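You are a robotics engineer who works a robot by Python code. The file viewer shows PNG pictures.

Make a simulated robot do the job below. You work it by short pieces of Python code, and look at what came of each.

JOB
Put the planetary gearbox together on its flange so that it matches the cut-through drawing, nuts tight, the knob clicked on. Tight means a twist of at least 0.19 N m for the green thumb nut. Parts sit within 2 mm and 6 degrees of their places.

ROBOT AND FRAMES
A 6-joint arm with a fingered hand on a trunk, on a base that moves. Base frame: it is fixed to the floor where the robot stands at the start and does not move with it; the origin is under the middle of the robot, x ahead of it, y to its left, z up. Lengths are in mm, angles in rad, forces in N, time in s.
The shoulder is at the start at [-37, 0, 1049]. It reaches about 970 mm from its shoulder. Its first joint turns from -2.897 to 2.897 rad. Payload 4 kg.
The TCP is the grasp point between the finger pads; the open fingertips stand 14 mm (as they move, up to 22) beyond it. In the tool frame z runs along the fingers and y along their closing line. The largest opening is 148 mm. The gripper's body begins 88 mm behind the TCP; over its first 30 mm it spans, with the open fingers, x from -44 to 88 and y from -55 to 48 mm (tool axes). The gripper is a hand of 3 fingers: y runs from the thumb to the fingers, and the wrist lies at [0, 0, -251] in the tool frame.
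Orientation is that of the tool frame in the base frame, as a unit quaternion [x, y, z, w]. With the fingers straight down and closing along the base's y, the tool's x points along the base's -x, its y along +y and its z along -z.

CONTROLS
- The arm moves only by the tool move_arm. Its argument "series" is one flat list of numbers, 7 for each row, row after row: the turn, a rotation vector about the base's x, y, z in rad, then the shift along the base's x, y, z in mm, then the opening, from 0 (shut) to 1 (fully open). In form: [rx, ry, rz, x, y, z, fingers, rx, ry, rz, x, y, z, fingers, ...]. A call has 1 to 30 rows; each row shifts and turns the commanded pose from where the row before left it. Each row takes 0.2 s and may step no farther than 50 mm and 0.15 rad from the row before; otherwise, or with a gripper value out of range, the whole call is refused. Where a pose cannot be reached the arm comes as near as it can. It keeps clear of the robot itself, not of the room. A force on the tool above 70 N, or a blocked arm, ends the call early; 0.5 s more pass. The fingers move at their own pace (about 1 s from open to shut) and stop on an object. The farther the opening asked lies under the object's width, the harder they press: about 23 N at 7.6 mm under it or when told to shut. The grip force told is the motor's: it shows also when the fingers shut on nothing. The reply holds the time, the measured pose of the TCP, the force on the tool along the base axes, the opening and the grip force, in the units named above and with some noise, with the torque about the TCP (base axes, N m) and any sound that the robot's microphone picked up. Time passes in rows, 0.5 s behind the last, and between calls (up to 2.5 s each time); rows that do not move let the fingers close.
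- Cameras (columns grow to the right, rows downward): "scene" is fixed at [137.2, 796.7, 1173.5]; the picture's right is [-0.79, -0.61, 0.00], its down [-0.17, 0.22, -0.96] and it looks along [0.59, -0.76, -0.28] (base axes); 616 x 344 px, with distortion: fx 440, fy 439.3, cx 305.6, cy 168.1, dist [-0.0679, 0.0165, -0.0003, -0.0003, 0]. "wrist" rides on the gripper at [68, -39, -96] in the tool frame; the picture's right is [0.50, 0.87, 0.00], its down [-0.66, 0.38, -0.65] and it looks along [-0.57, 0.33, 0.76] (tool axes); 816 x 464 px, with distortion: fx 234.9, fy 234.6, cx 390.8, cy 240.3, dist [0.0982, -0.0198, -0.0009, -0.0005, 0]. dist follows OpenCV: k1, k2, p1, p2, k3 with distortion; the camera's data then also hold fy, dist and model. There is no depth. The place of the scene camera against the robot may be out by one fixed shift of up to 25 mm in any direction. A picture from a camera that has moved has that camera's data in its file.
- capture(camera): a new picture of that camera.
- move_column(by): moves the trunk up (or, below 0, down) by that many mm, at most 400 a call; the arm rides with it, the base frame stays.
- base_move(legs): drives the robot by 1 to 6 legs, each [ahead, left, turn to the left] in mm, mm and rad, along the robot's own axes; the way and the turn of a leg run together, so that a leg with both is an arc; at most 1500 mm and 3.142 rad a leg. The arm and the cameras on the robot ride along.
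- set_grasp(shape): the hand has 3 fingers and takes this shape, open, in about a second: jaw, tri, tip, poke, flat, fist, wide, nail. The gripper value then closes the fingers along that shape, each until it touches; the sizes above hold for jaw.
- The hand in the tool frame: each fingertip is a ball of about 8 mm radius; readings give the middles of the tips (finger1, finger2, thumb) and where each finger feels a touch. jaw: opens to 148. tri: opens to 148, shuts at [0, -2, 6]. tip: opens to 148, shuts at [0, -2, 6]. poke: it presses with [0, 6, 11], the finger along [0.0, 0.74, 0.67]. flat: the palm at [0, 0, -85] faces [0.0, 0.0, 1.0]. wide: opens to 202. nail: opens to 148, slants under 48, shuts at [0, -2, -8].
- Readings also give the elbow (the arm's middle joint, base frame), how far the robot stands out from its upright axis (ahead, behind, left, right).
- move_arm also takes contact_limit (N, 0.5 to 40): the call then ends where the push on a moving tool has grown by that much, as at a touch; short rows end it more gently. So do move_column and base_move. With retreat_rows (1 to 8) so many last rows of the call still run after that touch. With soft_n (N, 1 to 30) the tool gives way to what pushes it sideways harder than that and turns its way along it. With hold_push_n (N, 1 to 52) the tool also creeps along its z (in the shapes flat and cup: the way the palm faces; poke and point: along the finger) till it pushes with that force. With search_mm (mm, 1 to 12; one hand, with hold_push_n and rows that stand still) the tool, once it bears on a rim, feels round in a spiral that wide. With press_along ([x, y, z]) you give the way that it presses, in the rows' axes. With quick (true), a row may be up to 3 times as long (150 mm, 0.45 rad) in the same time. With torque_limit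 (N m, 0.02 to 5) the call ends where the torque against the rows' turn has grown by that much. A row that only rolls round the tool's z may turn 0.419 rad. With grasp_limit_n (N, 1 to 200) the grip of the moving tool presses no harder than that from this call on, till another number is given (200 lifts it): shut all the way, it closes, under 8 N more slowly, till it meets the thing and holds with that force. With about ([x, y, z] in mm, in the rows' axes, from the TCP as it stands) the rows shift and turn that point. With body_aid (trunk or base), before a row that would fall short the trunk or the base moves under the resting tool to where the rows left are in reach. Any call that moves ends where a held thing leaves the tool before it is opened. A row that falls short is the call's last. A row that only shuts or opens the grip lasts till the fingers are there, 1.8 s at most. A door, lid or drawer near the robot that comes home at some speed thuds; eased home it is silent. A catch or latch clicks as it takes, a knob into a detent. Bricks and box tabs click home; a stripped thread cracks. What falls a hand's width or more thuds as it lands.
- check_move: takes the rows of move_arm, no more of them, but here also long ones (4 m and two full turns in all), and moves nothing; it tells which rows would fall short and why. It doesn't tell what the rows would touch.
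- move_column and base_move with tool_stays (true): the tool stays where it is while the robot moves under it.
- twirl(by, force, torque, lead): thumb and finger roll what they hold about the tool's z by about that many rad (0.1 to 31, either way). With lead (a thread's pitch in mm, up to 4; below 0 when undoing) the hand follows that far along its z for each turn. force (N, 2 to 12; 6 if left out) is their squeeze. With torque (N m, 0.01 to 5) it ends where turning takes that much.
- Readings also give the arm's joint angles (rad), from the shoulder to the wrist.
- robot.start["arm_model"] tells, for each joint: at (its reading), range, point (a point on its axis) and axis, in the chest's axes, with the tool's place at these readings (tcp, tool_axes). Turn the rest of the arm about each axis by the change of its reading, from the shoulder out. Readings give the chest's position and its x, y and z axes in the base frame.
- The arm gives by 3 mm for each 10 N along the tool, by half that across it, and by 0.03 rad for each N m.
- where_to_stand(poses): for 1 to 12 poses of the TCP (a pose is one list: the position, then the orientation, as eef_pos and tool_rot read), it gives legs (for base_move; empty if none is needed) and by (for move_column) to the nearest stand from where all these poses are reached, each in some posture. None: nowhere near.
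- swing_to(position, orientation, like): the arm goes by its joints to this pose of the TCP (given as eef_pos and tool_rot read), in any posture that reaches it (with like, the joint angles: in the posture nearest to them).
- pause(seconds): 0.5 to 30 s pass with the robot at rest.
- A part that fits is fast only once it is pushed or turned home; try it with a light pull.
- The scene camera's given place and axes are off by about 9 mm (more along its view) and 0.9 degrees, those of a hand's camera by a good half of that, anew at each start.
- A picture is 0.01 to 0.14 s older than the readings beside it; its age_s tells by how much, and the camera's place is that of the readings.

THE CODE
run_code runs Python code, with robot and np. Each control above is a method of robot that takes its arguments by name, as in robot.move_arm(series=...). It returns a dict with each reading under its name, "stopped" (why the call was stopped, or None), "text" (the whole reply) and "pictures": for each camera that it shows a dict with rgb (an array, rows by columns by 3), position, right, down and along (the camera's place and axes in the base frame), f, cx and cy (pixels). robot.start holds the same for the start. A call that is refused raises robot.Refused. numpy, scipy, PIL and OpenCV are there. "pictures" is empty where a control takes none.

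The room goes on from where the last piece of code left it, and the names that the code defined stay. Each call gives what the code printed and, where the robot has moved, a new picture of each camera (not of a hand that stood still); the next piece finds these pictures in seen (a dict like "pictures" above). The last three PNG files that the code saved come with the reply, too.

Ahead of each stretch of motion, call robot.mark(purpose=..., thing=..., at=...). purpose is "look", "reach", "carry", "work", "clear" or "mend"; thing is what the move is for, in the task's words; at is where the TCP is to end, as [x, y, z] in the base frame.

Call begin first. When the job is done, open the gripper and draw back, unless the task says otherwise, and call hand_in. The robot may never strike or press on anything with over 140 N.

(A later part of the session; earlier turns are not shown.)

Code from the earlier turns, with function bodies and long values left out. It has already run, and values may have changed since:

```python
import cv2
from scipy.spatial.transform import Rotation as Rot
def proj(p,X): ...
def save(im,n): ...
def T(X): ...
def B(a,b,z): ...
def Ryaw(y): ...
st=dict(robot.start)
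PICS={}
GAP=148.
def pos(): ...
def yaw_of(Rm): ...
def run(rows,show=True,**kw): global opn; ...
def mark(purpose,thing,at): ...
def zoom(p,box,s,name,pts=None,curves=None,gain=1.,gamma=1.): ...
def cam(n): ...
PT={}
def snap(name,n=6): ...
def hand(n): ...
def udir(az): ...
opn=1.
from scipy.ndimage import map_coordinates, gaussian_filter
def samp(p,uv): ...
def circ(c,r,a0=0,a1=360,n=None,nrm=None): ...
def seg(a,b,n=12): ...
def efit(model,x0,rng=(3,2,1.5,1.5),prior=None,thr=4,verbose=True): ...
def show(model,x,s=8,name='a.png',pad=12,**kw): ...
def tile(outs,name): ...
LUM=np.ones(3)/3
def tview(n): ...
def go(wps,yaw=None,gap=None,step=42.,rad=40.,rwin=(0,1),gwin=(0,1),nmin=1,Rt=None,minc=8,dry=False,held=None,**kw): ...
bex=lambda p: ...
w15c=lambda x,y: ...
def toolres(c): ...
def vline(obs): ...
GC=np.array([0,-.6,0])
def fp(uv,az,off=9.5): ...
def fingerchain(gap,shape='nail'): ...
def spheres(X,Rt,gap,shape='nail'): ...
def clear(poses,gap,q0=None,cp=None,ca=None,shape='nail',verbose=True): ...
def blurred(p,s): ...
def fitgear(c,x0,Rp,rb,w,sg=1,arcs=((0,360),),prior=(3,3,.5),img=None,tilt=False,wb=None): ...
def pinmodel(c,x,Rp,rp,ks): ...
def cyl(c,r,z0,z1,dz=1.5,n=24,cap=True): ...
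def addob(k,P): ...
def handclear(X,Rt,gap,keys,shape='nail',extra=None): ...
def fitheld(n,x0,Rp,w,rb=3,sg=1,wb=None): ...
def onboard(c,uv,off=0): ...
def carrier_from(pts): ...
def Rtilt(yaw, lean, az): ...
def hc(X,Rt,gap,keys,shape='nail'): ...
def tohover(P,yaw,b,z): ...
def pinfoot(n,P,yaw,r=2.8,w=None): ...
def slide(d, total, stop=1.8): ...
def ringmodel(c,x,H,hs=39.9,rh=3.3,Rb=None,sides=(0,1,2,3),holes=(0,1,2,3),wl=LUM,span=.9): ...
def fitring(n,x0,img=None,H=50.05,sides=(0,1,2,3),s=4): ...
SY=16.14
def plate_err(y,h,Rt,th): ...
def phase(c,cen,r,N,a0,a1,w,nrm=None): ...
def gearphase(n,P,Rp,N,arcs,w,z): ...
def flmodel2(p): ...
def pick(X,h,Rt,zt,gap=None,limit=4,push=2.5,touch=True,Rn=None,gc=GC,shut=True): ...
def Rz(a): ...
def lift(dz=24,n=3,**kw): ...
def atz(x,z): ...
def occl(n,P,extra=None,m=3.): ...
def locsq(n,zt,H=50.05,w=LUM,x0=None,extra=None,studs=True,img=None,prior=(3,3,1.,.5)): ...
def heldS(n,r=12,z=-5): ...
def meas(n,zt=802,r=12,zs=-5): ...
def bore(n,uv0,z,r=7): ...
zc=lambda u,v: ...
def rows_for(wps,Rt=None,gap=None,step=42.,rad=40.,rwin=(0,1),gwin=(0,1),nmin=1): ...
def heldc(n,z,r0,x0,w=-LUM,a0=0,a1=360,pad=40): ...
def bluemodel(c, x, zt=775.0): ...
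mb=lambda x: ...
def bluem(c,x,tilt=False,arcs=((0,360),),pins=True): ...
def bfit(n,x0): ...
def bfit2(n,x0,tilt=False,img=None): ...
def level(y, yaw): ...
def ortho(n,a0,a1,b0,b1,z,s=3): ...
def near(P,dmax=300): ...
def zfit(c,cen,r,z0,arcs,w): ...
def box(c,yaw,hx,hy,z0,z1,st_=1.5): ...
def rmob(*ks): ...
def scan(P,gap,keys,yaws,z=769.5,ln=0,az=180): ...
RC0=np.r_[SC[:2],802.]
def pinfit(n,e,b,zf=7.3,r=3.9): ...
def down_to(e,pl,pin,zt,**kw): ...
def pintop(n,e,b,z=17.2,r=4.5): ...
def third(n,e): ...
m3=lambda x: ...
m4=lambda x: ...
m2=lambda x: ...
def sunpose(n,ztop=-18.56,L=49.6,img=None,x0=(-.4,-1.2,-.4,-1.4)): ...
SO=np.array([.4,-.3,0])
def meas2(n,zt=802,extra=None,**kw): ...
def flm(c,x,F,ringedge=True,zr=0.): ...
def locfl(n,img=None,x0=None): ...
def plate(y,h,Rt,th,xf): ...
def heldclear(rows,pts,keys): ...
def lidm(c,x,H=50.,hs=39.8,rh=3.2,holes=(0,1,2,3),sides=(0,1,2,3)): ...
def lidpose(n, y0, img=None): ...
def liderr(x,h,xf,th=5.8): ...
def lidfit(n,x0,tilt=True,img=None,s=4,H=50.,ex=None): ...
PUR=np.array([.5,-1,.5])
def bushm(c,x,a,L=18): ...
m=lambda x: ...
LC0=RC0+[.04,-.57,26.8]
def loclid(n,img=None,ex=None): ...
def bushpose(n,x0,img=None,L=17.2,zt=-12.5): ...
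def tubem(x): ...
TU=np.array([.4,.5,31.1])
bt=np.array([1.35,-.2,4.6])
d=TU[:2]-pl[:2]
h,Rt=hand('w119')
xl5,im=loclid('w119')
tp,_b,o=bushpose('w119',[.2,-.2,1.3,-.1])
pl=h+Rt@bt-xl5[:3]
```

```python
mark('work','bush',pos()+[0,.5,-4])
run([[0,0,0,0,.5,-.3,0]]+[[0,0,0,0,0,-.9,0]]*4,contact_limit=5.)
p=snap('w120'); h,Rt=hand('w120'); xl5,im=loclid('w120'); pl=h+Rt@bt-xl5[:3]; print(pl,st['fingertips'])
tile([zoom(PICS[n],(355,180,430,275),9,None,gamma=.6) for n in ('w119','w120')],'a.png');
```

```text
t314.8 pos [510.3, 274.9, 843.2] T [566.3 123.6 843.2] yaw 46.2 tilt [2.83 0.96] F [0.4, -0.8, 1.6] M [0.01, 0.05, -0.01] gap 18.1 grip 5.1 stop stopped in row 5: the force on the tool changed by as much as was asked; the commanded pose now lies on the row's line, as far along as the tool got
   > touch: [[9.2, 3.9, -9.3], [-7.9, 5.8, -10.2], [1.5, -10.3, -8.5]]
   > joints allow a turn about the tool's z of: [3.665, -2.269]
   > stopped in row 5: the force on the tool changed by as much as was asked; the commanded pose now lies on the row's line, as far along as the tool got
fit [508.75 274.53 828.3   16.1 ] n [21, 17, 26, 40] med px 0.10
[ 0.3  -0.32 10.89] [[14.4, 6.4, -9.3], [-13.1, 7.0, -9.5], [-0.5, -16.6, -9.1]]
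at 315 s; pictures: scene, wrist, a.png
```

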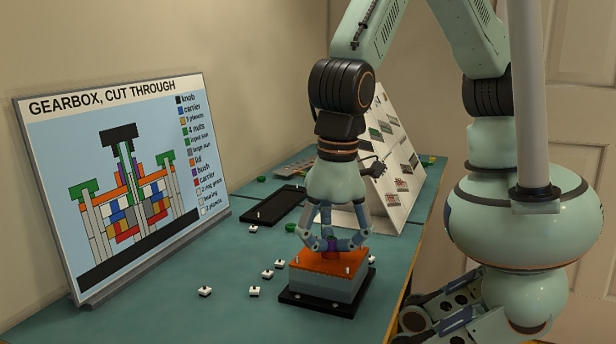

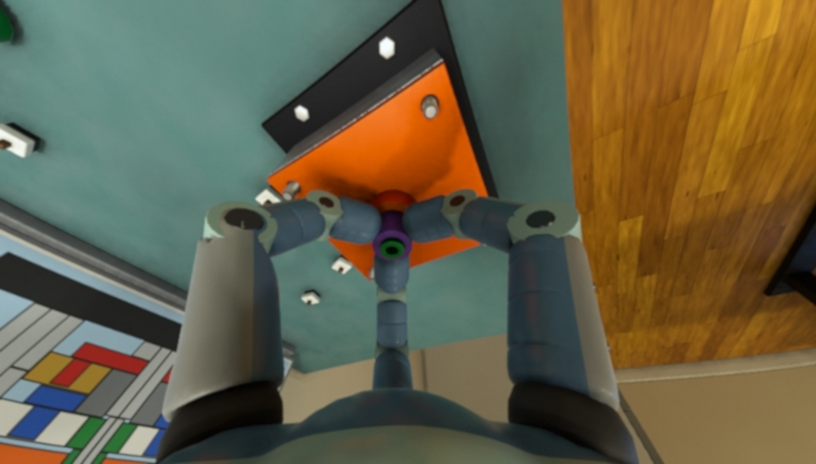

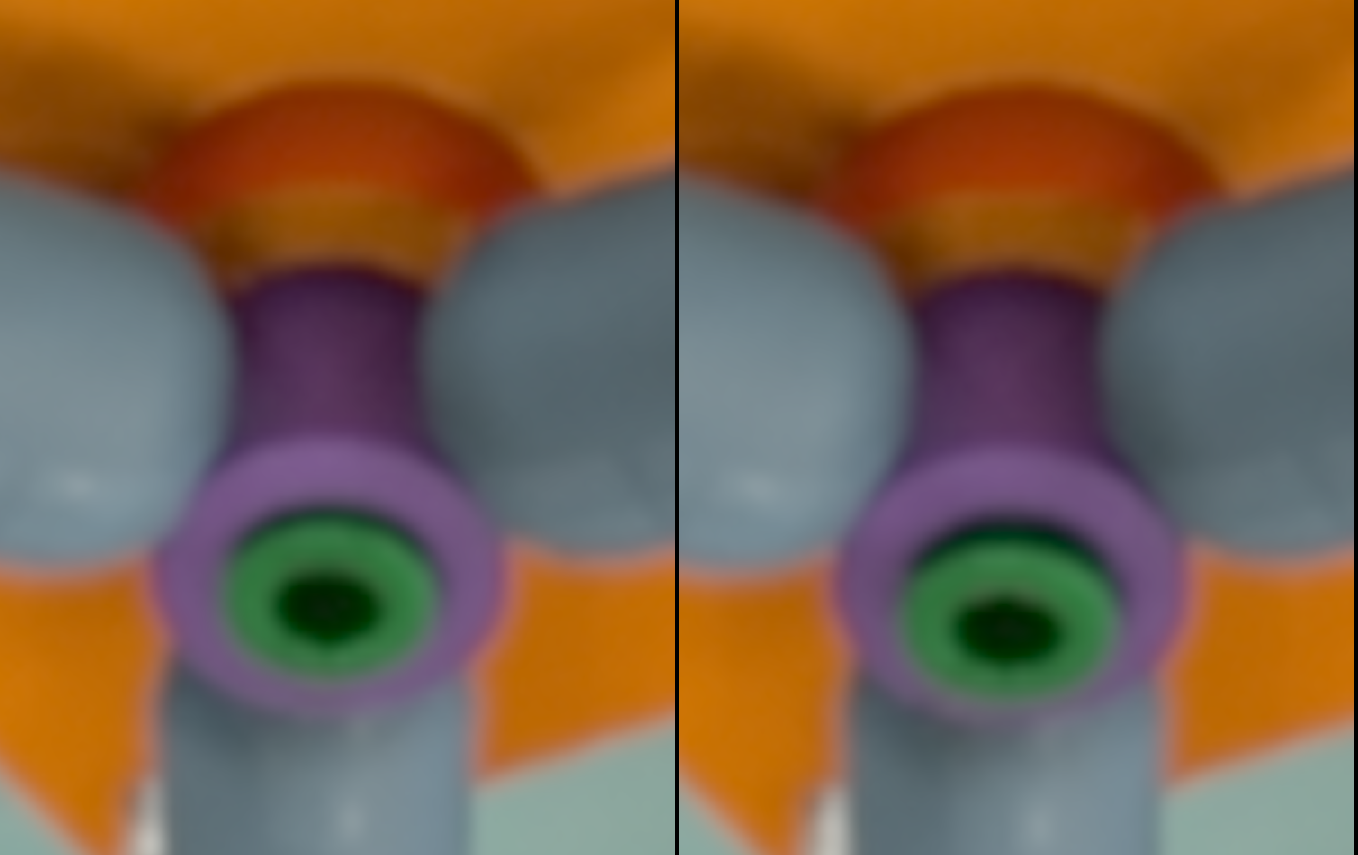

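```python
hrel=h-xl5[:3]; print(hrel)
Rn=Ryaw(46.2); rv=Rot.from_matrix(Rn@Rt.T).as_rotvec(); d=np.array([0,0,31.5])-np.r_[(Rn@GC)[:2],0]-hrel; print(d,np.degrees(rv))
mark('reach','bush',h+d)
run([[0,0,0,0,0,.5,24/GAP],[*(rv*.5),*(d[:2]*.5),d[2]*.5,24/GAP],[*(rv*.5),*(d[:2]*.5),d[2]*.5-.5,24/GAP],[0,0,0,0,0,0,12/GAP]],grasp_limit_n=23)
p=snap('w121'); h,Rt=hand('w121'); xl5,im=loclid('w121'); print(h-xl5[:3],st['fingertips'])
zoom(p,(355,170,430,275),9,'a.png',gamma=.6);
```

```text
[ 0.86  0.71 15.55]
[-1.3  -0.3  15.95] [-0.99  2.79 -0.03]
t317.5 pos [509.1, 275.9, 859.2] T [565.4 124.9 859.2] yaw 45.8 tilt [ 0.26 -0.02] F [0.2, 0.2, 1.0] M [-0.02, 0.02, 0.0] gap 11.1 grip 0.0 stop None
   > touch: [-, -, [-0.6, -7.6, -0.6]]
   > joints allow a turn about the tool's z of: [3.665, -2.094]
fit [509.28 275.33 827.8   16.09] n [17, 33, 40] med px 0.09
[-0.54  1.41 31.87] [[10.7, 6.0, -9.0], [-11.9, 5.8, -8.0], [-0.7, -12.9, -9.6]]
at 318 s; pictures: scene, wrist, a.png
```

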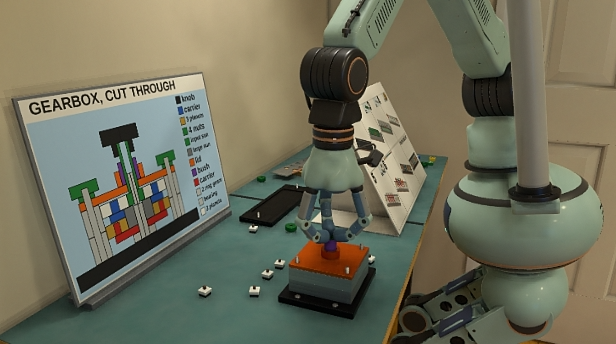

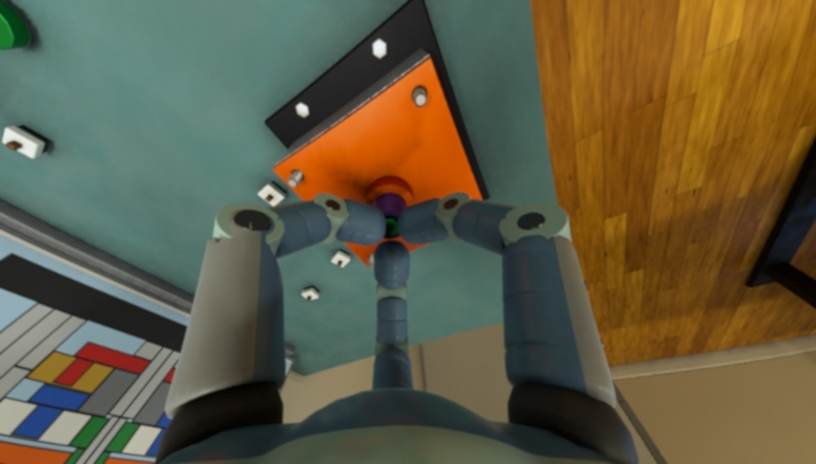

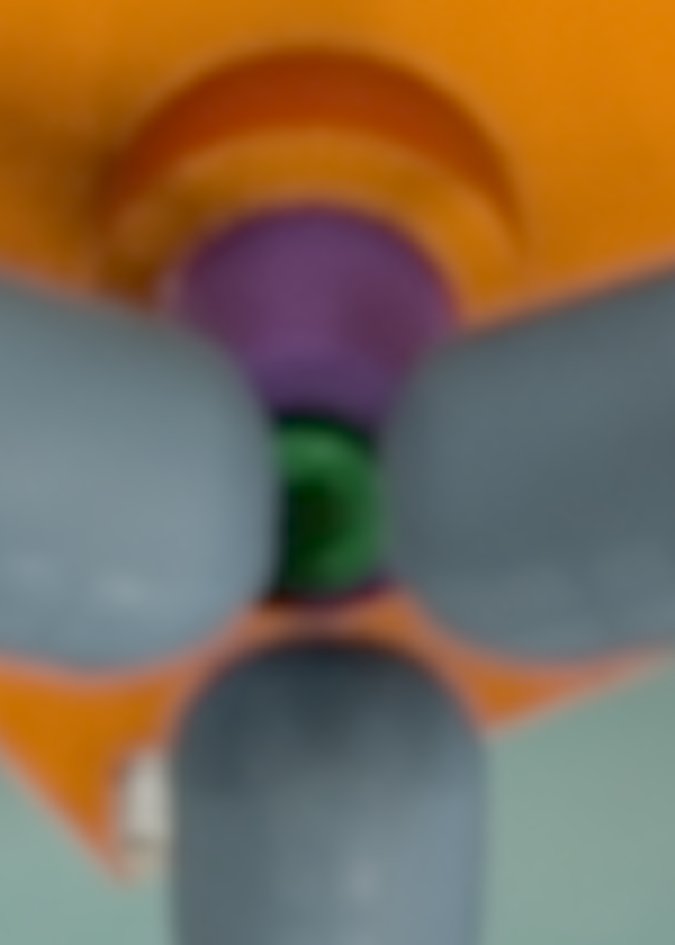

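```python
mark('work','bush',h+[0,-1,-14.5])
g=12.5/GAP; g=opn
run([[0,0,0,.3,-1.1,.3,g],[0,0,0,0,0,-1.8,g]]+[[0,0,0,0,0,-1.6,g]]*6,contact_limit=14.)
p=snap('w122'); h,Rt=hand('w122'); xl5,im=loclid('w122'); print(h-xl5[:3],st['fingertips'])
zoom(p,(355,170,430,275),9,'a.png',gamma=.6);
```

```text
t319.5 pos [509.2, 273.6, 848.3] T [564.9 122.6 848.3] yaw 45.8 tilt [ 0.26 -0.02] F [0.1, -0.6, -0.7] M [-0.01, 0.0, 0.02] gap 12.0 grip 0.0 stop None
   > joints allow a turn about the tool's z of: [3.665, -2.094]
fit [508.8  274.67 828.14  16.06] n [21, 13, 28, 40] med px 0.09
[-0.   -0.41 19.78] [[11.5, 7.7, -7.9], [-12.6, 7.2, -7.1], [0.5, -14.7, -7.7]]
at 319 s; pictures: scene, wrist, a.png
```

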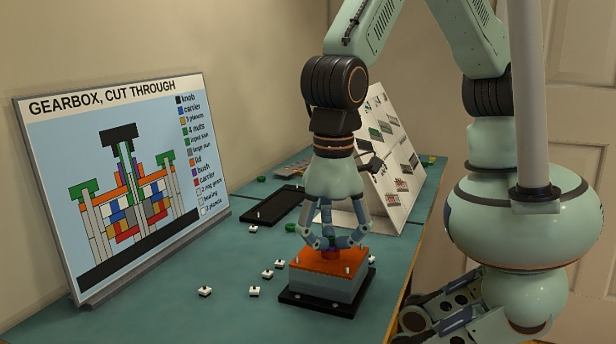

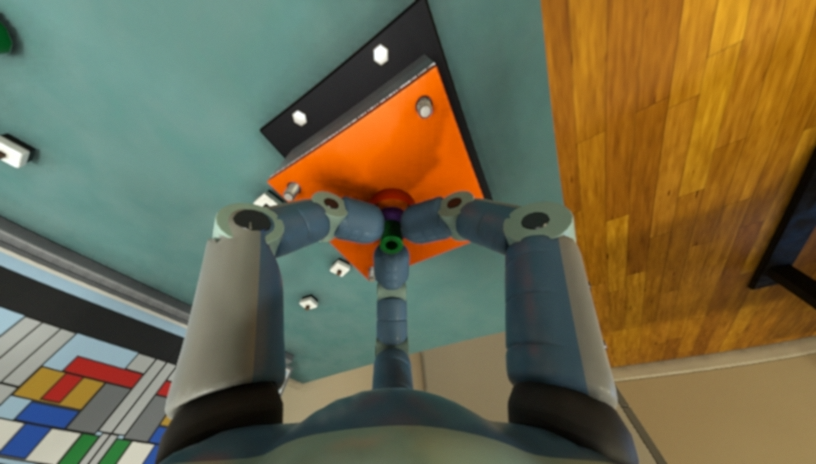

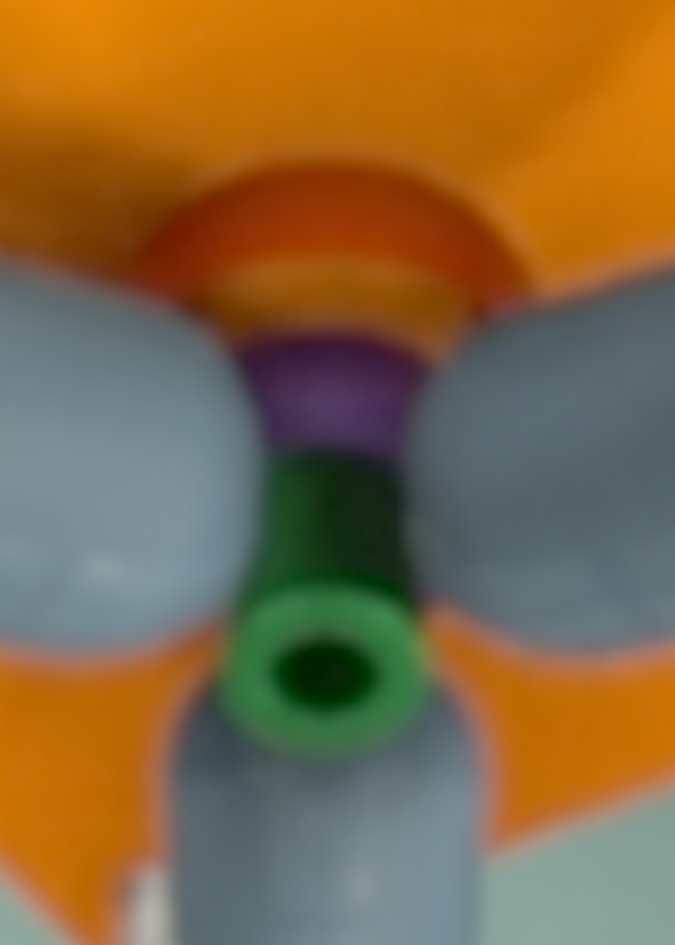

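```python
run([[0,0,0,0,.3,-1.5,g]]+[[0,0,0,0,0,-1.2,g]]*6,contact_limit=15.)
p=snap('w123'); h,Rt=hand('w123'); xl5,im=loclid('w123'); print(h-xl5[:3],st['fingertips'])
tile([zoom(PICS[n],(355,170,430,275),8,None,gamma=.6) for n in ('w122','w123')],'a.png');
```

```text
t321.4 pos [509.7, 274.2, 844.3] T [565.5 123.1 844.3] yaw 45.8 tilt [0.42 0.18] F [-0.2, -0.5, 13.6] M [0.0, -0.05, -0.03] gap 13.6 grip 0.0 stop None
   > touch: [[7.1, 7.0, -0.7], [-5.6, 5.0, -1.9], [1.8, -8.1, -3.0]]
   > joints allow a turn about the tool's z of: [3.665, -2.094]
fit [510.19 274.46 827.63  16.07] n [20, 15, 28, 40] med px 0.10
[ 0.18  0.78 17.05] [[13.5, 7.3, -8.4], [-12.0, 7.2, -9.3], [0.0, -13.7, -8.5]]
at 321 s; pictures: scene, wrist, a.png
```

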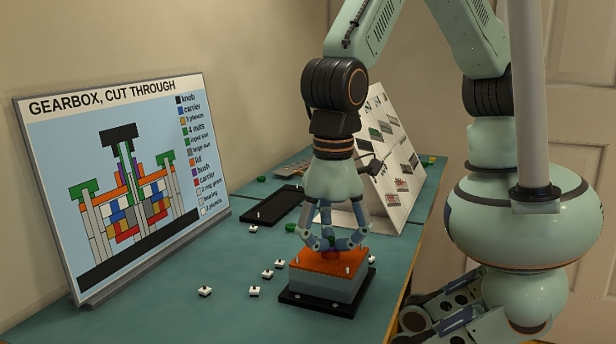

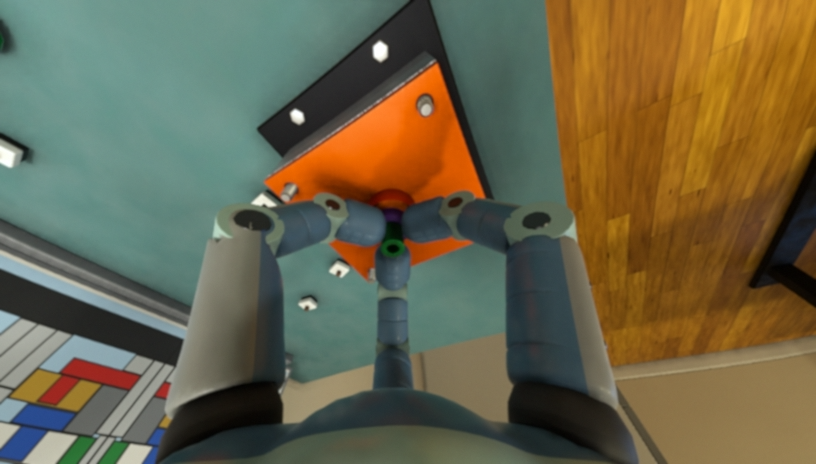

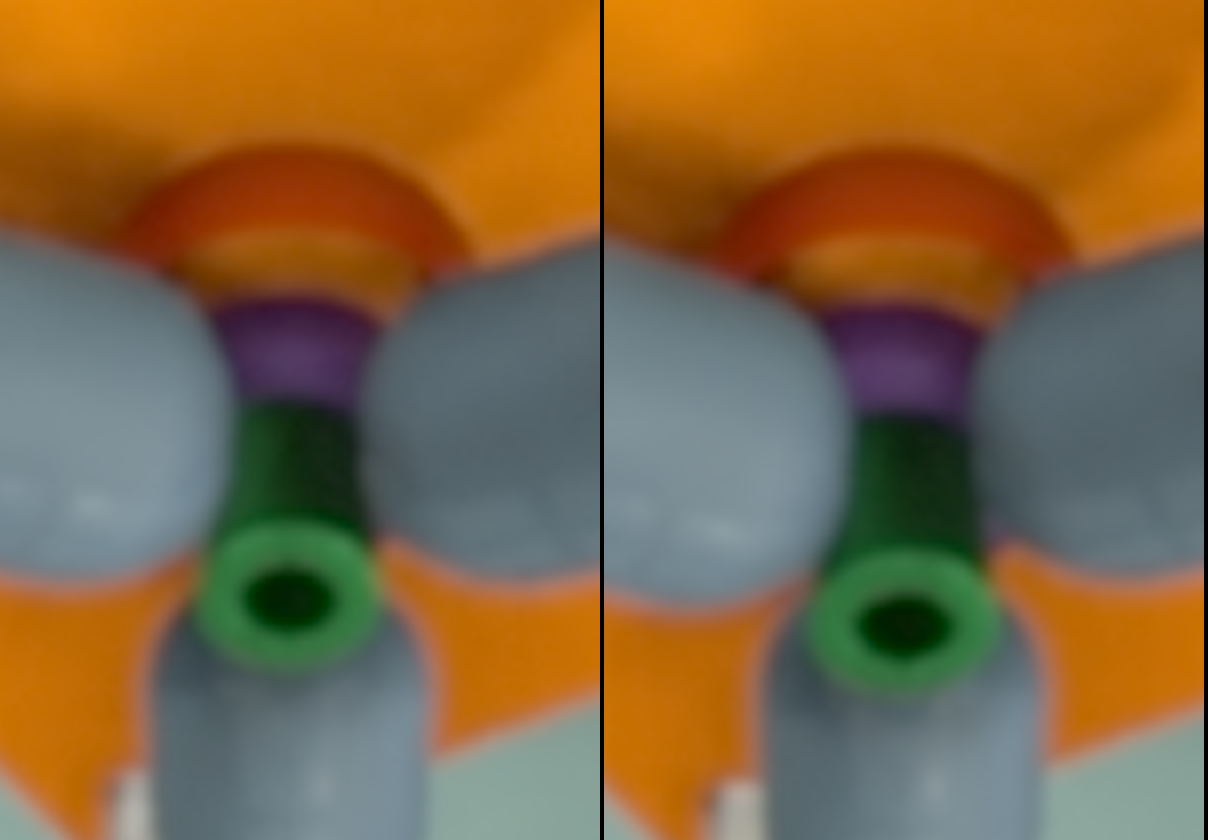

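```python
GRN_=np.array([-.5,1,-.5])
def nutfit(n,X0,zt=782.4,img=None,free=False):
    c=cam(n)
    def poly(x,r,N=12):
        o=[]
        for k in range(N):
            u=udir(x[3]+360/N*k); v=udir(x[3]+360/N*k+90); w=r*np.tan(np.pi/N)*.6; o.append(seg(x[:3]+r*u-w*v,x[:3]+r*u+w*v,4))
        return np.vstack([a for a,b in o]),np.vstack([b for a,b in o])
    m=lambda x:[(c,circ(x[:3],x[3],n=30),np.array([0,1.,0]))]
    x=efit(m,np.r_[X0[:2],zt,2.6],rng=(4,2.5,1.5),prior=(5,5,.01,.5))
    cv=[proj(c,circ(x[:3],r_,n=48)[0]) for r_ in (x[3],12)]+[proj(c,circ(x[:3]-[0,0,9],12,n=48)[0])]; u,v=cv[1].mean(0); w=np.ptp(cv[1][:,0])*.5+18
    return x[:3],zoom(c,(u-w,v-w,u+w,v+w),360/w,img,gamma=.7,curves=cv)
outs=[]
for n in ('w70','w71','w106'):
    x,o=nutfit(n,PT['nutB']); print(n,T(x)); outs.append(cv2.resize(o,(500,500)))
tile(outs,'a.png')
rmob('nutB'); scan(x,33,['tray','cardbase','card','fin','sw'],range(-14,106,15))
```

```text
fit [695.89 150.25 782.4    3.48] n [30] med px 0.12
w70 [710.3 -47.4 782.4]
fit [696.49 150.18 782.4    3.58] n [30] med px 0.12
w71 [710.9 -47.6 782.4]
fit [696.14 149.99 782.4    3.42] n [30] med px 0.10
w106 [710.5 -47.7 782.4]
-14 -7.9 {'tray': -7.9}
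1 -1.0 {'tray': -1.0, 'cardbase': 8.8}
16 8.8 {'tray': 8.8, 'cardbase': 10.7}
31 17.5 {}
46 8.2 {'tray': 8.2}
61 -0.7 {'tray': -0.7}
76 -6.0 {'tray': -6.0}
91 -7.4 {'tray': -7.4}
at 321 s; pictures: a.png
```

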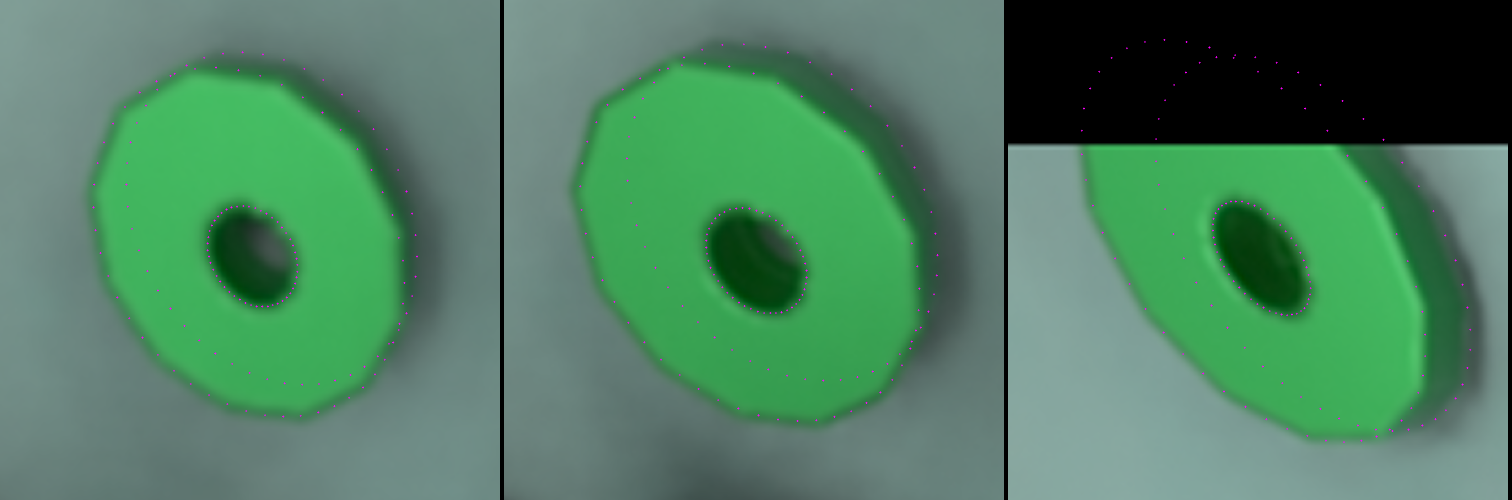

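```python
def nutfit2(n,X0,zt=782.4,img=None,ph=None,tool=False,mask=True):
    c=cam(n); h,Rt=hand(n); G1=np.array([-.6,1,-.4])
    def poly(x,r,N=12):
        o=[]
        for k in range(N):
            u=udir(x[3]+360/N*k); v=udir(x[3]+360/N*k+90); w=r*np.tan(np.pi/N)*.65; o.append(seg(x[:3]+r*u-w*v,x[:3]+r*u+w*v,4))
        return np.vstack([a for a,b in o]),np.vstack([b for a,b in o])
    x=efit(lambda x:[(c,circ([x[0],x[1],zt],x[2],n=30),np.array([0,1.,0]))],np.r_[X0[:2],3.45],rng=(4,2.5,1.5),prior=(5,5,.2),verbose=False)
    cen=np.r_[x[:2],zt]; a=yaw_of(Rt)+210
    th=np.arange(a+75,a+285,1.); U=np.array([udir(t) for t in th]); rr=np.arange(10.3,13,.05)
    P=cen+rr[None,:,None]*U[:,None]; I=samp(c,proj(c,P.reshape(-1,3))).reshape(len(th),len(rr),3)@G1; g=-(I[:,8:]-I[:,:-8]); rad=rr[4:-4][g.argmax(1)]
    rad=rad-gaussian_filter(rad,15,mode='nearest'); z=(rad*np.exp(1j*12*np.radians(th))).mean()*2; ph=(np.degrees(np.angle(z))/12+15)%30
    cv=[proj(c,circ(cen,x[2],n=30)[0]),proj(c,poly(np.r_[cen,ph],11.6)[0])]; u,v=cv[1].mean(0); w=np.ptp(cv[1][:,0])*.5+22
    print('nut',T(cen),'bore r %.2f'%x[2],'flat normal at %.1f'%ph,'amp %.2f'%abs(z))
    return cen,ph,zoom(c,(u-w,v-w,u+w,v+w),330/w,img,gamma=.7,curves=cv)
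NB=np.array([696.15,150.15,782.4]); X0=pos(); tgt=np.r_[NB[:2],803]
mark('reach','green thumb nut',np.r_[NB[:2],769.5])
addob('ring',np.vstack([box(RC0,SY,50,50,800,828.7),cyl(RC0+SO,15,828,840.7),cyl(RC0+SO,10,840,846.7)]))
wps=[X0+[0,0,42],np.r_[X0[:2]*.3+NB[:2]*.7,880],tgt+[0,0,30],tgt]
run([[0,0,0,0,0,4,20/GAP]],show=False)
go(wps,yaw=31,gap=33,rwin=(.15,.8),gwin=(0,.4),minc=1)
p=snap('w124'); h,Rt=hand('w124'); cen,ph,o=nutfit2('w124',NB,img='a.png'); print(h)
```

```text
ik err 0.0 q [-0.68  0.5   0.    1.94 -0.21  0.57 -0.99] {'card': (0.9, 'cam', 6), 'cardbase': (43.2, 'finger', 9), 'studs': (28.0, 'finger', 0), 'tray': (31.2, 'finger', 9), 'shaft': (4.4, 'finger', 0), 'ring': (10.5, 'finger', 0), 'sw': (39.4, 'finger', 9)}
NOT RUN 10 rows 0.9 every row is in reach
Traceback (most recent call last):
  File "code188", line 21, in <module>
    go(wps,yaw=31,gap=33,rwin=(.15,.8),gwin=(0,.4),minc=1)
    ~~^^^^^^^^^^^^^^^^^^^^^^^^^^^^^^^^^^^^^^^^^^^^^^^^^^^^
  File "code34", line 58, in go
    if not dry: raise Exception('path check')
                ^^^^^^^^^^^^^^^^^^^^^^^^^^^^^
Exception: path check
at 322 s; pictures: scene, wrist
```

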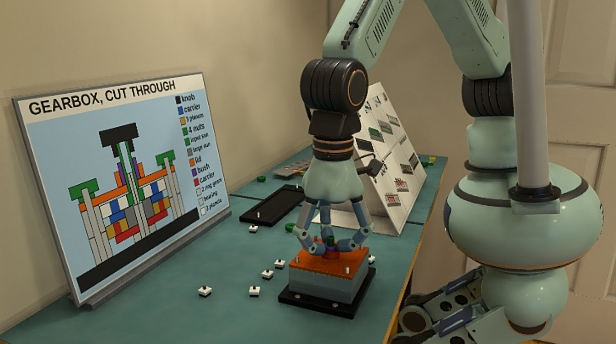

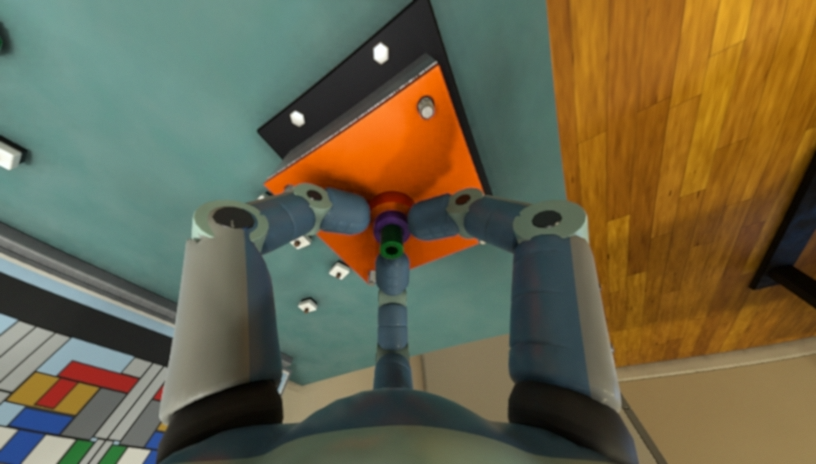

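```python
p=snap('w124'); h,Rt=hand('w124'); xl5,im=loclid('w124'); c=cam('w124'); a=yaw_of(Rt)+210
m=lambda x:[(c,circ(xl5[:3]+[0,0,x[0]],9.85,a-50,a+50,n=20),-LUM),(c,circ(xl5[:3]+[0,0,x[0]],6.0,a-60,a+60,n=20),PUR),(c,circ(xl5[:3]+[0,0,x[1]],15.1,a-40,a+40,n=20),-np.array([0,1.,0]))]
zz=efit(m,[17.5,11.9],rng=(3,2,1.5),thr=2); show(m,zz,12,'b.png',gamma=.6,pad=20)
X0=pos()
wps=[X0+[0,0,36],B(690,50,872),B(718,-25,840),tgt+[0,0,12],tgt]
go(wps,yaw=31,gap=33,rwin=(.15,.7),gwin=(0,.4),minc=3)
p=snap('w125'); h,Rt=hand('w125'); cen,ph,o=nutfit2('w125',NB,img='a.png'); print(h)
```

```text
fit [509.55 276.34 827.31  16.11] n [20, 17, 26, 40] med px 0.10
fit [18.22 11.63] n [20, 20, 19] med px 0.25
ik err 0.0 q [-0.68  0.5   0.    1.94 -0.21  0.57 -0.99] {'card': (25.4, 'fore', 9), 'cardbase': (43.2, 'finger', 9), 'studs': (27.9, 'finger', 0), 'tray': (31.2, 'finger', 9), 'shaft': (4.3, 'finger', 0), 'ring': (10.5, 'finger', 0), 'sw': (39.4, 'finger', 9)}
t324.5 pos [695.3, 149.8, 801.1] T [709.7 -47.7 801.1] yaw 31.0 tilt [-0.25  0.05] F [-0.1, 0.0, -0.2] M [-0.01, 0.01, 0.03] gap 31.3 grip 0.0 stop None
   > joints allow a turn about the tool's z of: [4.014, -1.92]
nut [710.4 -47.9 782.4] bore r 3.03 flat normal at 24.6 amp 0.09
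[694.97 150.13 801.56]
at 324 s; pictures: scene, wrist, b.png, a.png
```

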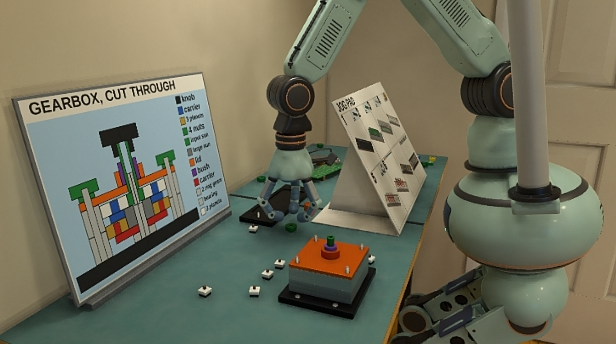

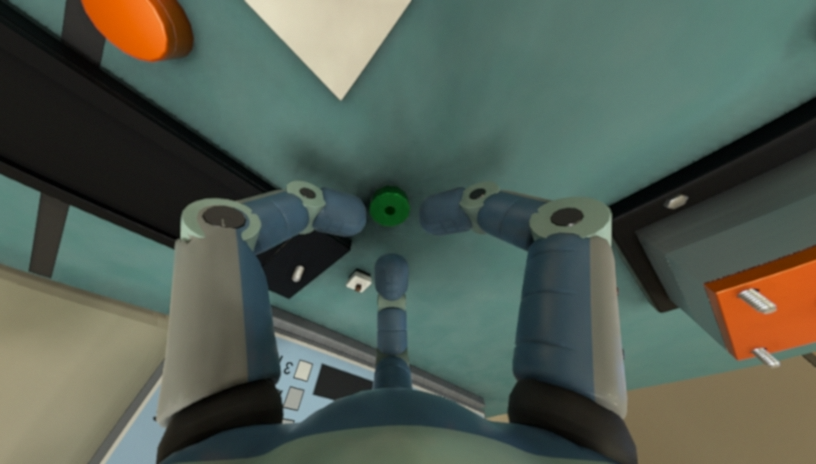

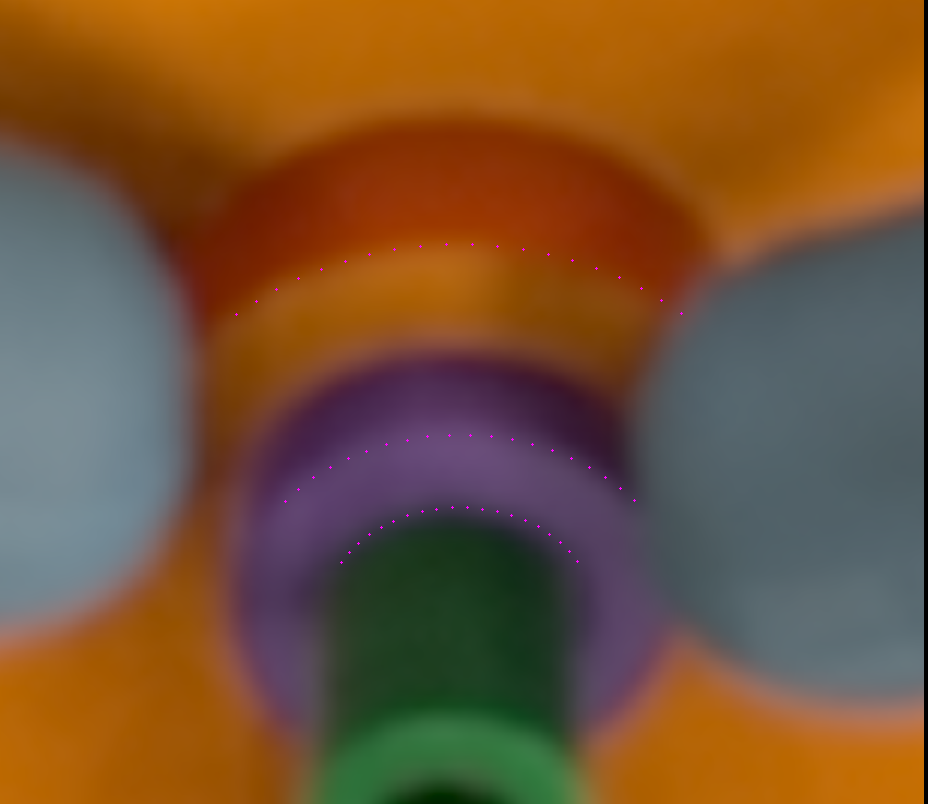

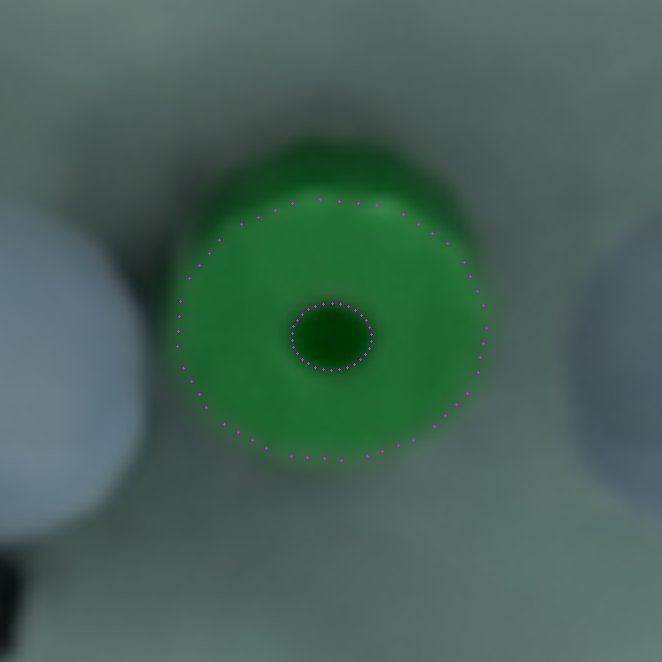

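```python
r=pick(cen,h,Rt,769.7,gap=33,limit=5,push=2.,Rn=Ryaw(25))
p=snap('w126'); h,Rt=hand('w126')
def nutheld(n,x0=(0,-.6),zt=-12.6,img=None):
    t=tview(n); G1=np.array([0,1.,0]); G2=np.array([-.6,1,-.4])
    q=efit(lambda x:[(t,circ([x[0],x[1],zt],x[2],n=30),-G1)],np.r_[x0[:2],3.1],rng=(4,2.5,1.5),prior=(5,5,.3),thr=2,verbose=False); top=np.r_[q[:2],zt]
    cv=[proj(t,circ(top,r_,n=48)[0]) for r_ in (q[2],11.8)]+[proj(t,circ(top+[0,0,9],11.8,-70,10)[0]),proj(t,circ(top+[0,0,13],6,-70,10)[0])]
    print('nut top in tool',top,'tips',np.mean(PICS[n]['st']['fingertips'],0))
    return top,zoom(t,(350,195,430,275),9,img,gamma=.65,curves=cv)
top,o=nutheld('w126',img='a.png'); print(h)
```

```text
correct [0.82 0.2 ] down -31.857315029262054 turn [-0.09 -0.21 -6.06]
t327.3 pos [695.9, 150.5, 771.0] T [710.4 -47.1 771. ] yaw 25.1 tilt [-0.06 -0.25] F [-0.7, 0.1, 0.6] M [0.02, 0.01, 0.01] gap 32.0 grip 0.0 stop stopped in row 9: the force on the tool changed by as much as was asked; the commanded pose now lies on the row's line, as far along as the tool got
   > joints allow a turn about the tool's z of: [3.84, -2.094]
   > stopped in row 9: the force on the tool changed by as much as was asked; the commanded pose now lies on the row's line, as far along as the tool got
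t328.7 pos [695.9, 150.5, 770.5] T [710.4 -47.1 770.5] yaw 25.1 tilt [-0.06 -0.25] F [-0.4, -0.4, 0.6] M [0.02, 0.02, -0.02] gap 21.0 grip 5.5 stop None
   > mean force: [-0.13, 0.58, 1.66]
   > touch: [[12.3, 5.4, -6.8], [-10.9, 5.9, -7.1], [-0.9, -11.9, -7.4]]
   > joints allow a turn about the tool's z of: [3.84, -2.094]
[[16.3, 9.4, -8.8], [-16.6, 9.4, -7.6], [-0.2, -18.5, -8.0]]
nut top in tool [  0.51  -0.3  -12.6 ] tips [-0.17  0.1  -8.13]
[696.49 151.07 769.63]
at 329 s; pictures: scene, wrist, a.png
```

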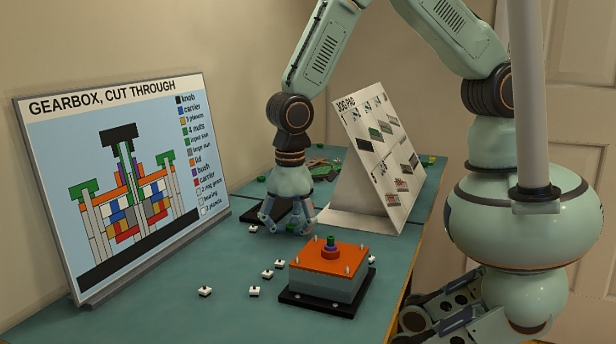

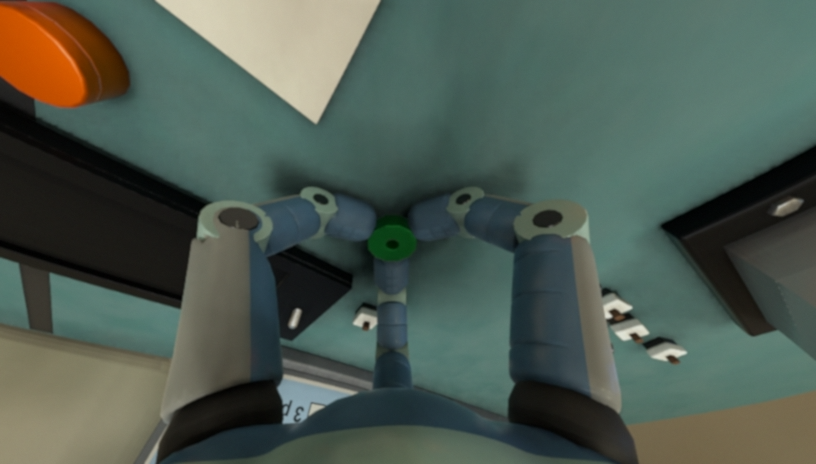

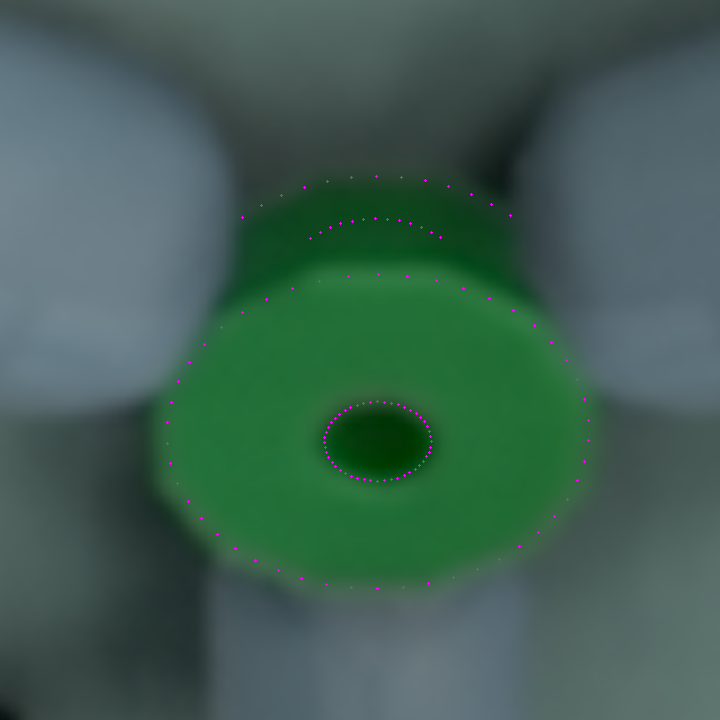

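```python
CC=RC0+[.35,-.28,0]
def studxy(az): return CC+39.9*2**.5*udir(16.15+az)
nb=np.array([.2,-.1,.8]); yw=61; R_=Ryaw(yw); X0=pos(); SP=studxy(315); tgt=np.r_[(SP-R_@nb)[:2],863]
print([handclear(np.r_[tgt[:2],z],Ryaw(y_),22,['ring','shaft']) for z,y_ in ((838,61),(829.5,61),(829.5,41),(829.5,31),(829.5,21))])
mark('carry','green thumb nut',np.r_[tgt[:2],837])
wps=[X0+[0,0,55],np.r_[X0[:2]*.45+tgt[:2]*.55,880],tgt+[0,0,14],tgt]
go(wps,yaw=yw,rwin=(.3,.9),held=21,minc=4)
p=snap('w127'); h,Rt=hand('w127'); c=cam('w127'); xl5,im=loclid('w127'); top,o=nutheld('w127',zt=-12.2)
SPr=SP-LC0; SPr[2]=8.7
o2=zoom(c,(360,170,430,240),10,None,gamma=.7,curves=[proj(c,circ(xl5[:3]+SPr,2.5)[0]),proj(c,circ(xl5[:3]+SPr*[1,1,0],3.5)[0])]); tile([im,o2],'a.png'); save(o,'b.png'); print(h-xl5[:3],SPr)
```

```text
[{'ring': 8.3, 'shaft': 32.9}, {'ring': -0.2, 'shaft': 32.9}, {'ring': -0.2, 'shaft': 20.2}, {'ring': -0.2, 'shaft': 12.1}, {'ring': -0.6, 'shaft': 3.6}]
ik err 0.0 q [-1.04  0.48  0.    1.82 -0.23  0.76 -1.16] {'card': (6.4, 'cam', 3), 'cardbase': (25.6, 'finger', 0), 'studs': (28.0, 'finger', 9), 'tray': (17.5, 'finger', 0), 'shaft': (35.1, 'finger', 9), 'ring': (33.3, 'finger', 9), 'sw': (26.2, 'finger', 0)}
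t331.1 pos [560.3, 246.7, 860.7] T [606.6  82.7 860.7] yaw 61.1 tilt [-0.12  0.2 ] F [-0.7, -0.7, -1.0] M [-0.02, 0.02, -0.02] gap 21.2 grip 5.5 stop None
   > touch: [[10.8, 5.3, -9.2], [-10.1, 5.1, -8.5], [-0.3, -13.4, -7.7]]
   > joints allow a turn about the tool's z of: [4.189, -1.745]
fit [509.23 274.87 827.62  15.93] n [7, 31, 15, 40] med px 0.08
nut top in tool [  0.11  -0.53 -12.2 ] tips [ 0.3  -1.33 -8.7 ]
[ 51.01 -27.32  33.33] [ 49.73 -26.94   8.7 ]
at 331 s; pictures: scene, wrist, a.png, b.png
```

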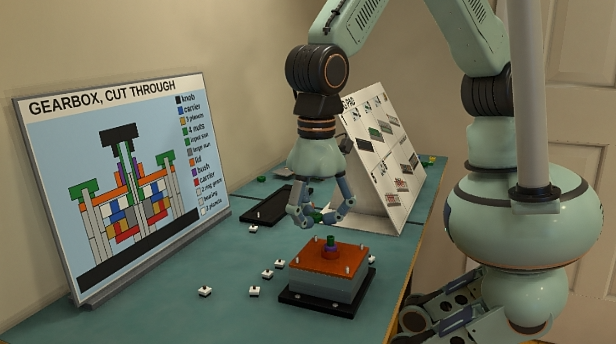

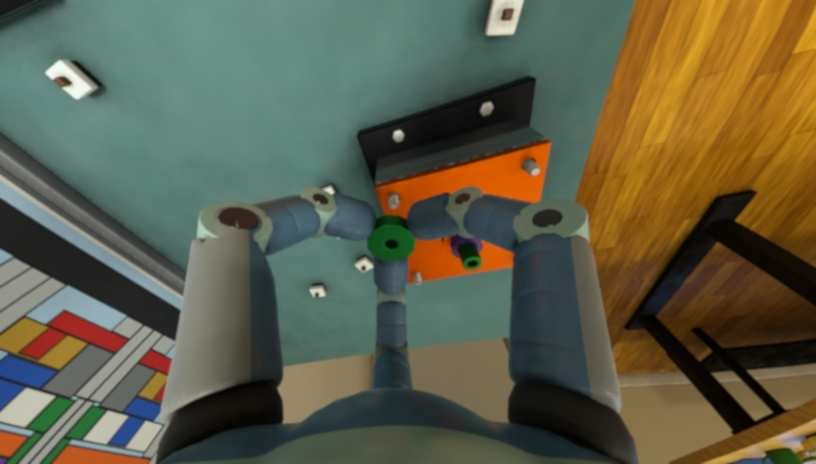

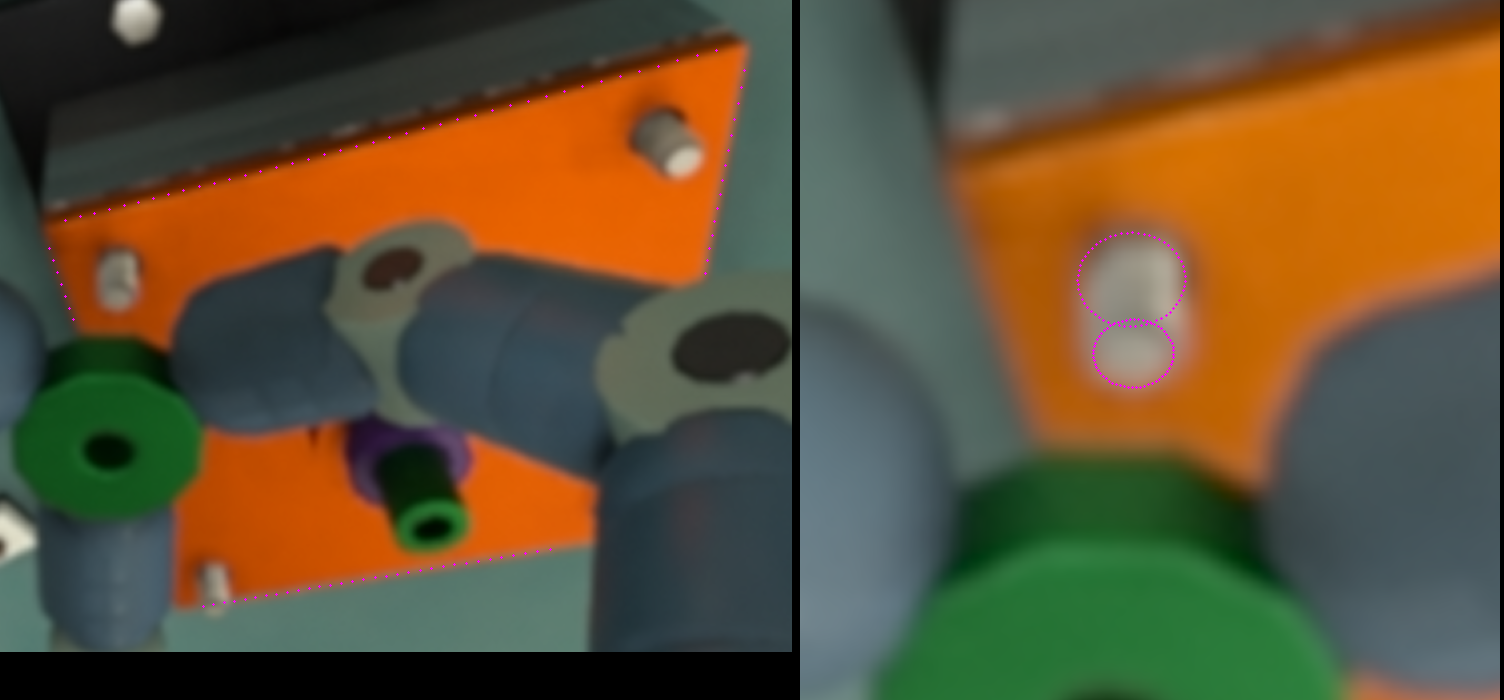

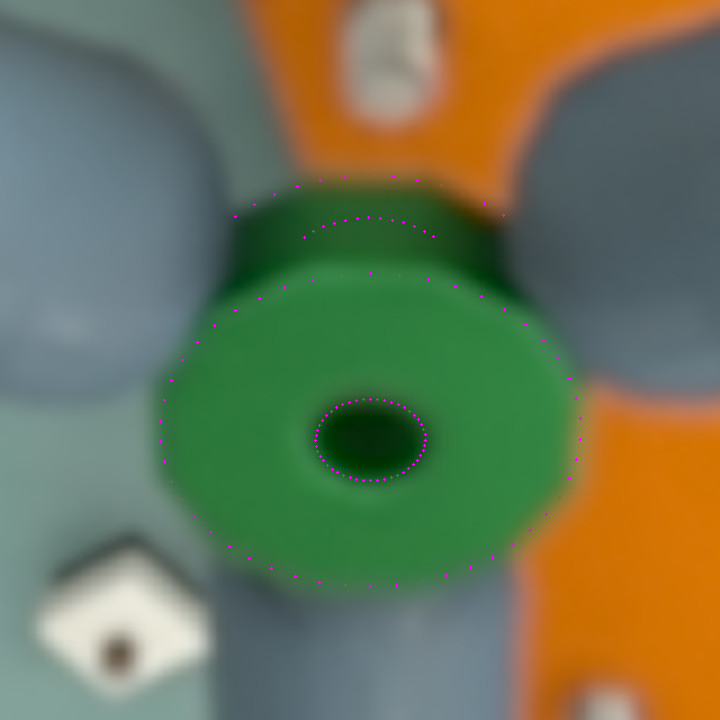

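```python
def studfit(n,xl,S0):
    c=cam(n); a=yaw_of(hand(n)[1])+210; w=np.array([.5,0,-1.]); v=udir(a+90)
    def m(x):
        P=xl[:3]+[x[0],x[1],0]
        return [(c,circ(P+[0,0,S0[2]-.5],x[2]-.1,a+110,a+250,n=16),w),(c,seg(P+x[2]*v+[0,0,7.5],P+x[2]*v+[0,0,2.5],6),None),(c,seg(P-x[2]*v+[0,0,2.5],P-x[2]*v+[0,0,7.5],6),None)]
    return efit(m,[S0[0],S0[1],3.],rng=(2.5,1.5),prior=(1,1,.3))
sx=studfit('w127',xl5,SPr); ST=np.r_[(sx[:2]+SPr[:2])/2,8.7]
def nutbot(h,Rt,top,xl): return h+Rt@(top+[0,0,13])-xl[:3]
pl=nutbot(h,Rt,top,xl5); d=ST-pl; print(pl,d)
dz=d[2]+1.8
run([[0,0,0,*(d[:2]*.8),dz*.35,0],[0,0,0,*(d[:2]*.2),dz*.35,0],[0,0,0,0,0,dz*.2,0],[0,0,0,0,0,dz*.1,0]],contact_limit=2.)
p=snap('w128'); h,Rt=hand('w128'); xl5,im=loclid('w128'); top,o=nutheld('w128',zt=-12.2); pl=nutbot(h,Rt,top,xl5); d=ST-pl; print(pl,d); tile([im,o],'a.png');
```

```text
fit [ 49.71 -27.42   3.33] n [16, 6, 6] med px 0.02
[ 51.42 -27.67  32.53] [ -1.7    0.49 -23.83]
t332.6 pos [558.5, 247.3, 838.6] T [605.   83.8 838.6] yaw 60.9 tilt [-0.12  0.2 ] F [0.0, -1.0, -0.7] M [0.02, 0.01, -0.02] gap 21.2 grip 5.0 stop None
   > touch: [[10.6, 4.8, -8.9], [-10.1, 5.0, -9.1], [0.2, -13.0, -8.6]]
   > joints allow a turn about the tool's z of: [4.014, -1.745]
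fit [508.69 275.46 827.77  15.75] n [22, 9, 36] med px 0.09
nut top in tool [  0.09  -0.55 -12.2 ] tips [ 0.3  -1.33 -8.7 ]
[ 49.75 -27.95  10.98] [-0.03  0.77 -2.28]
at 333 s; pictures: scene, wrist, a.png
```

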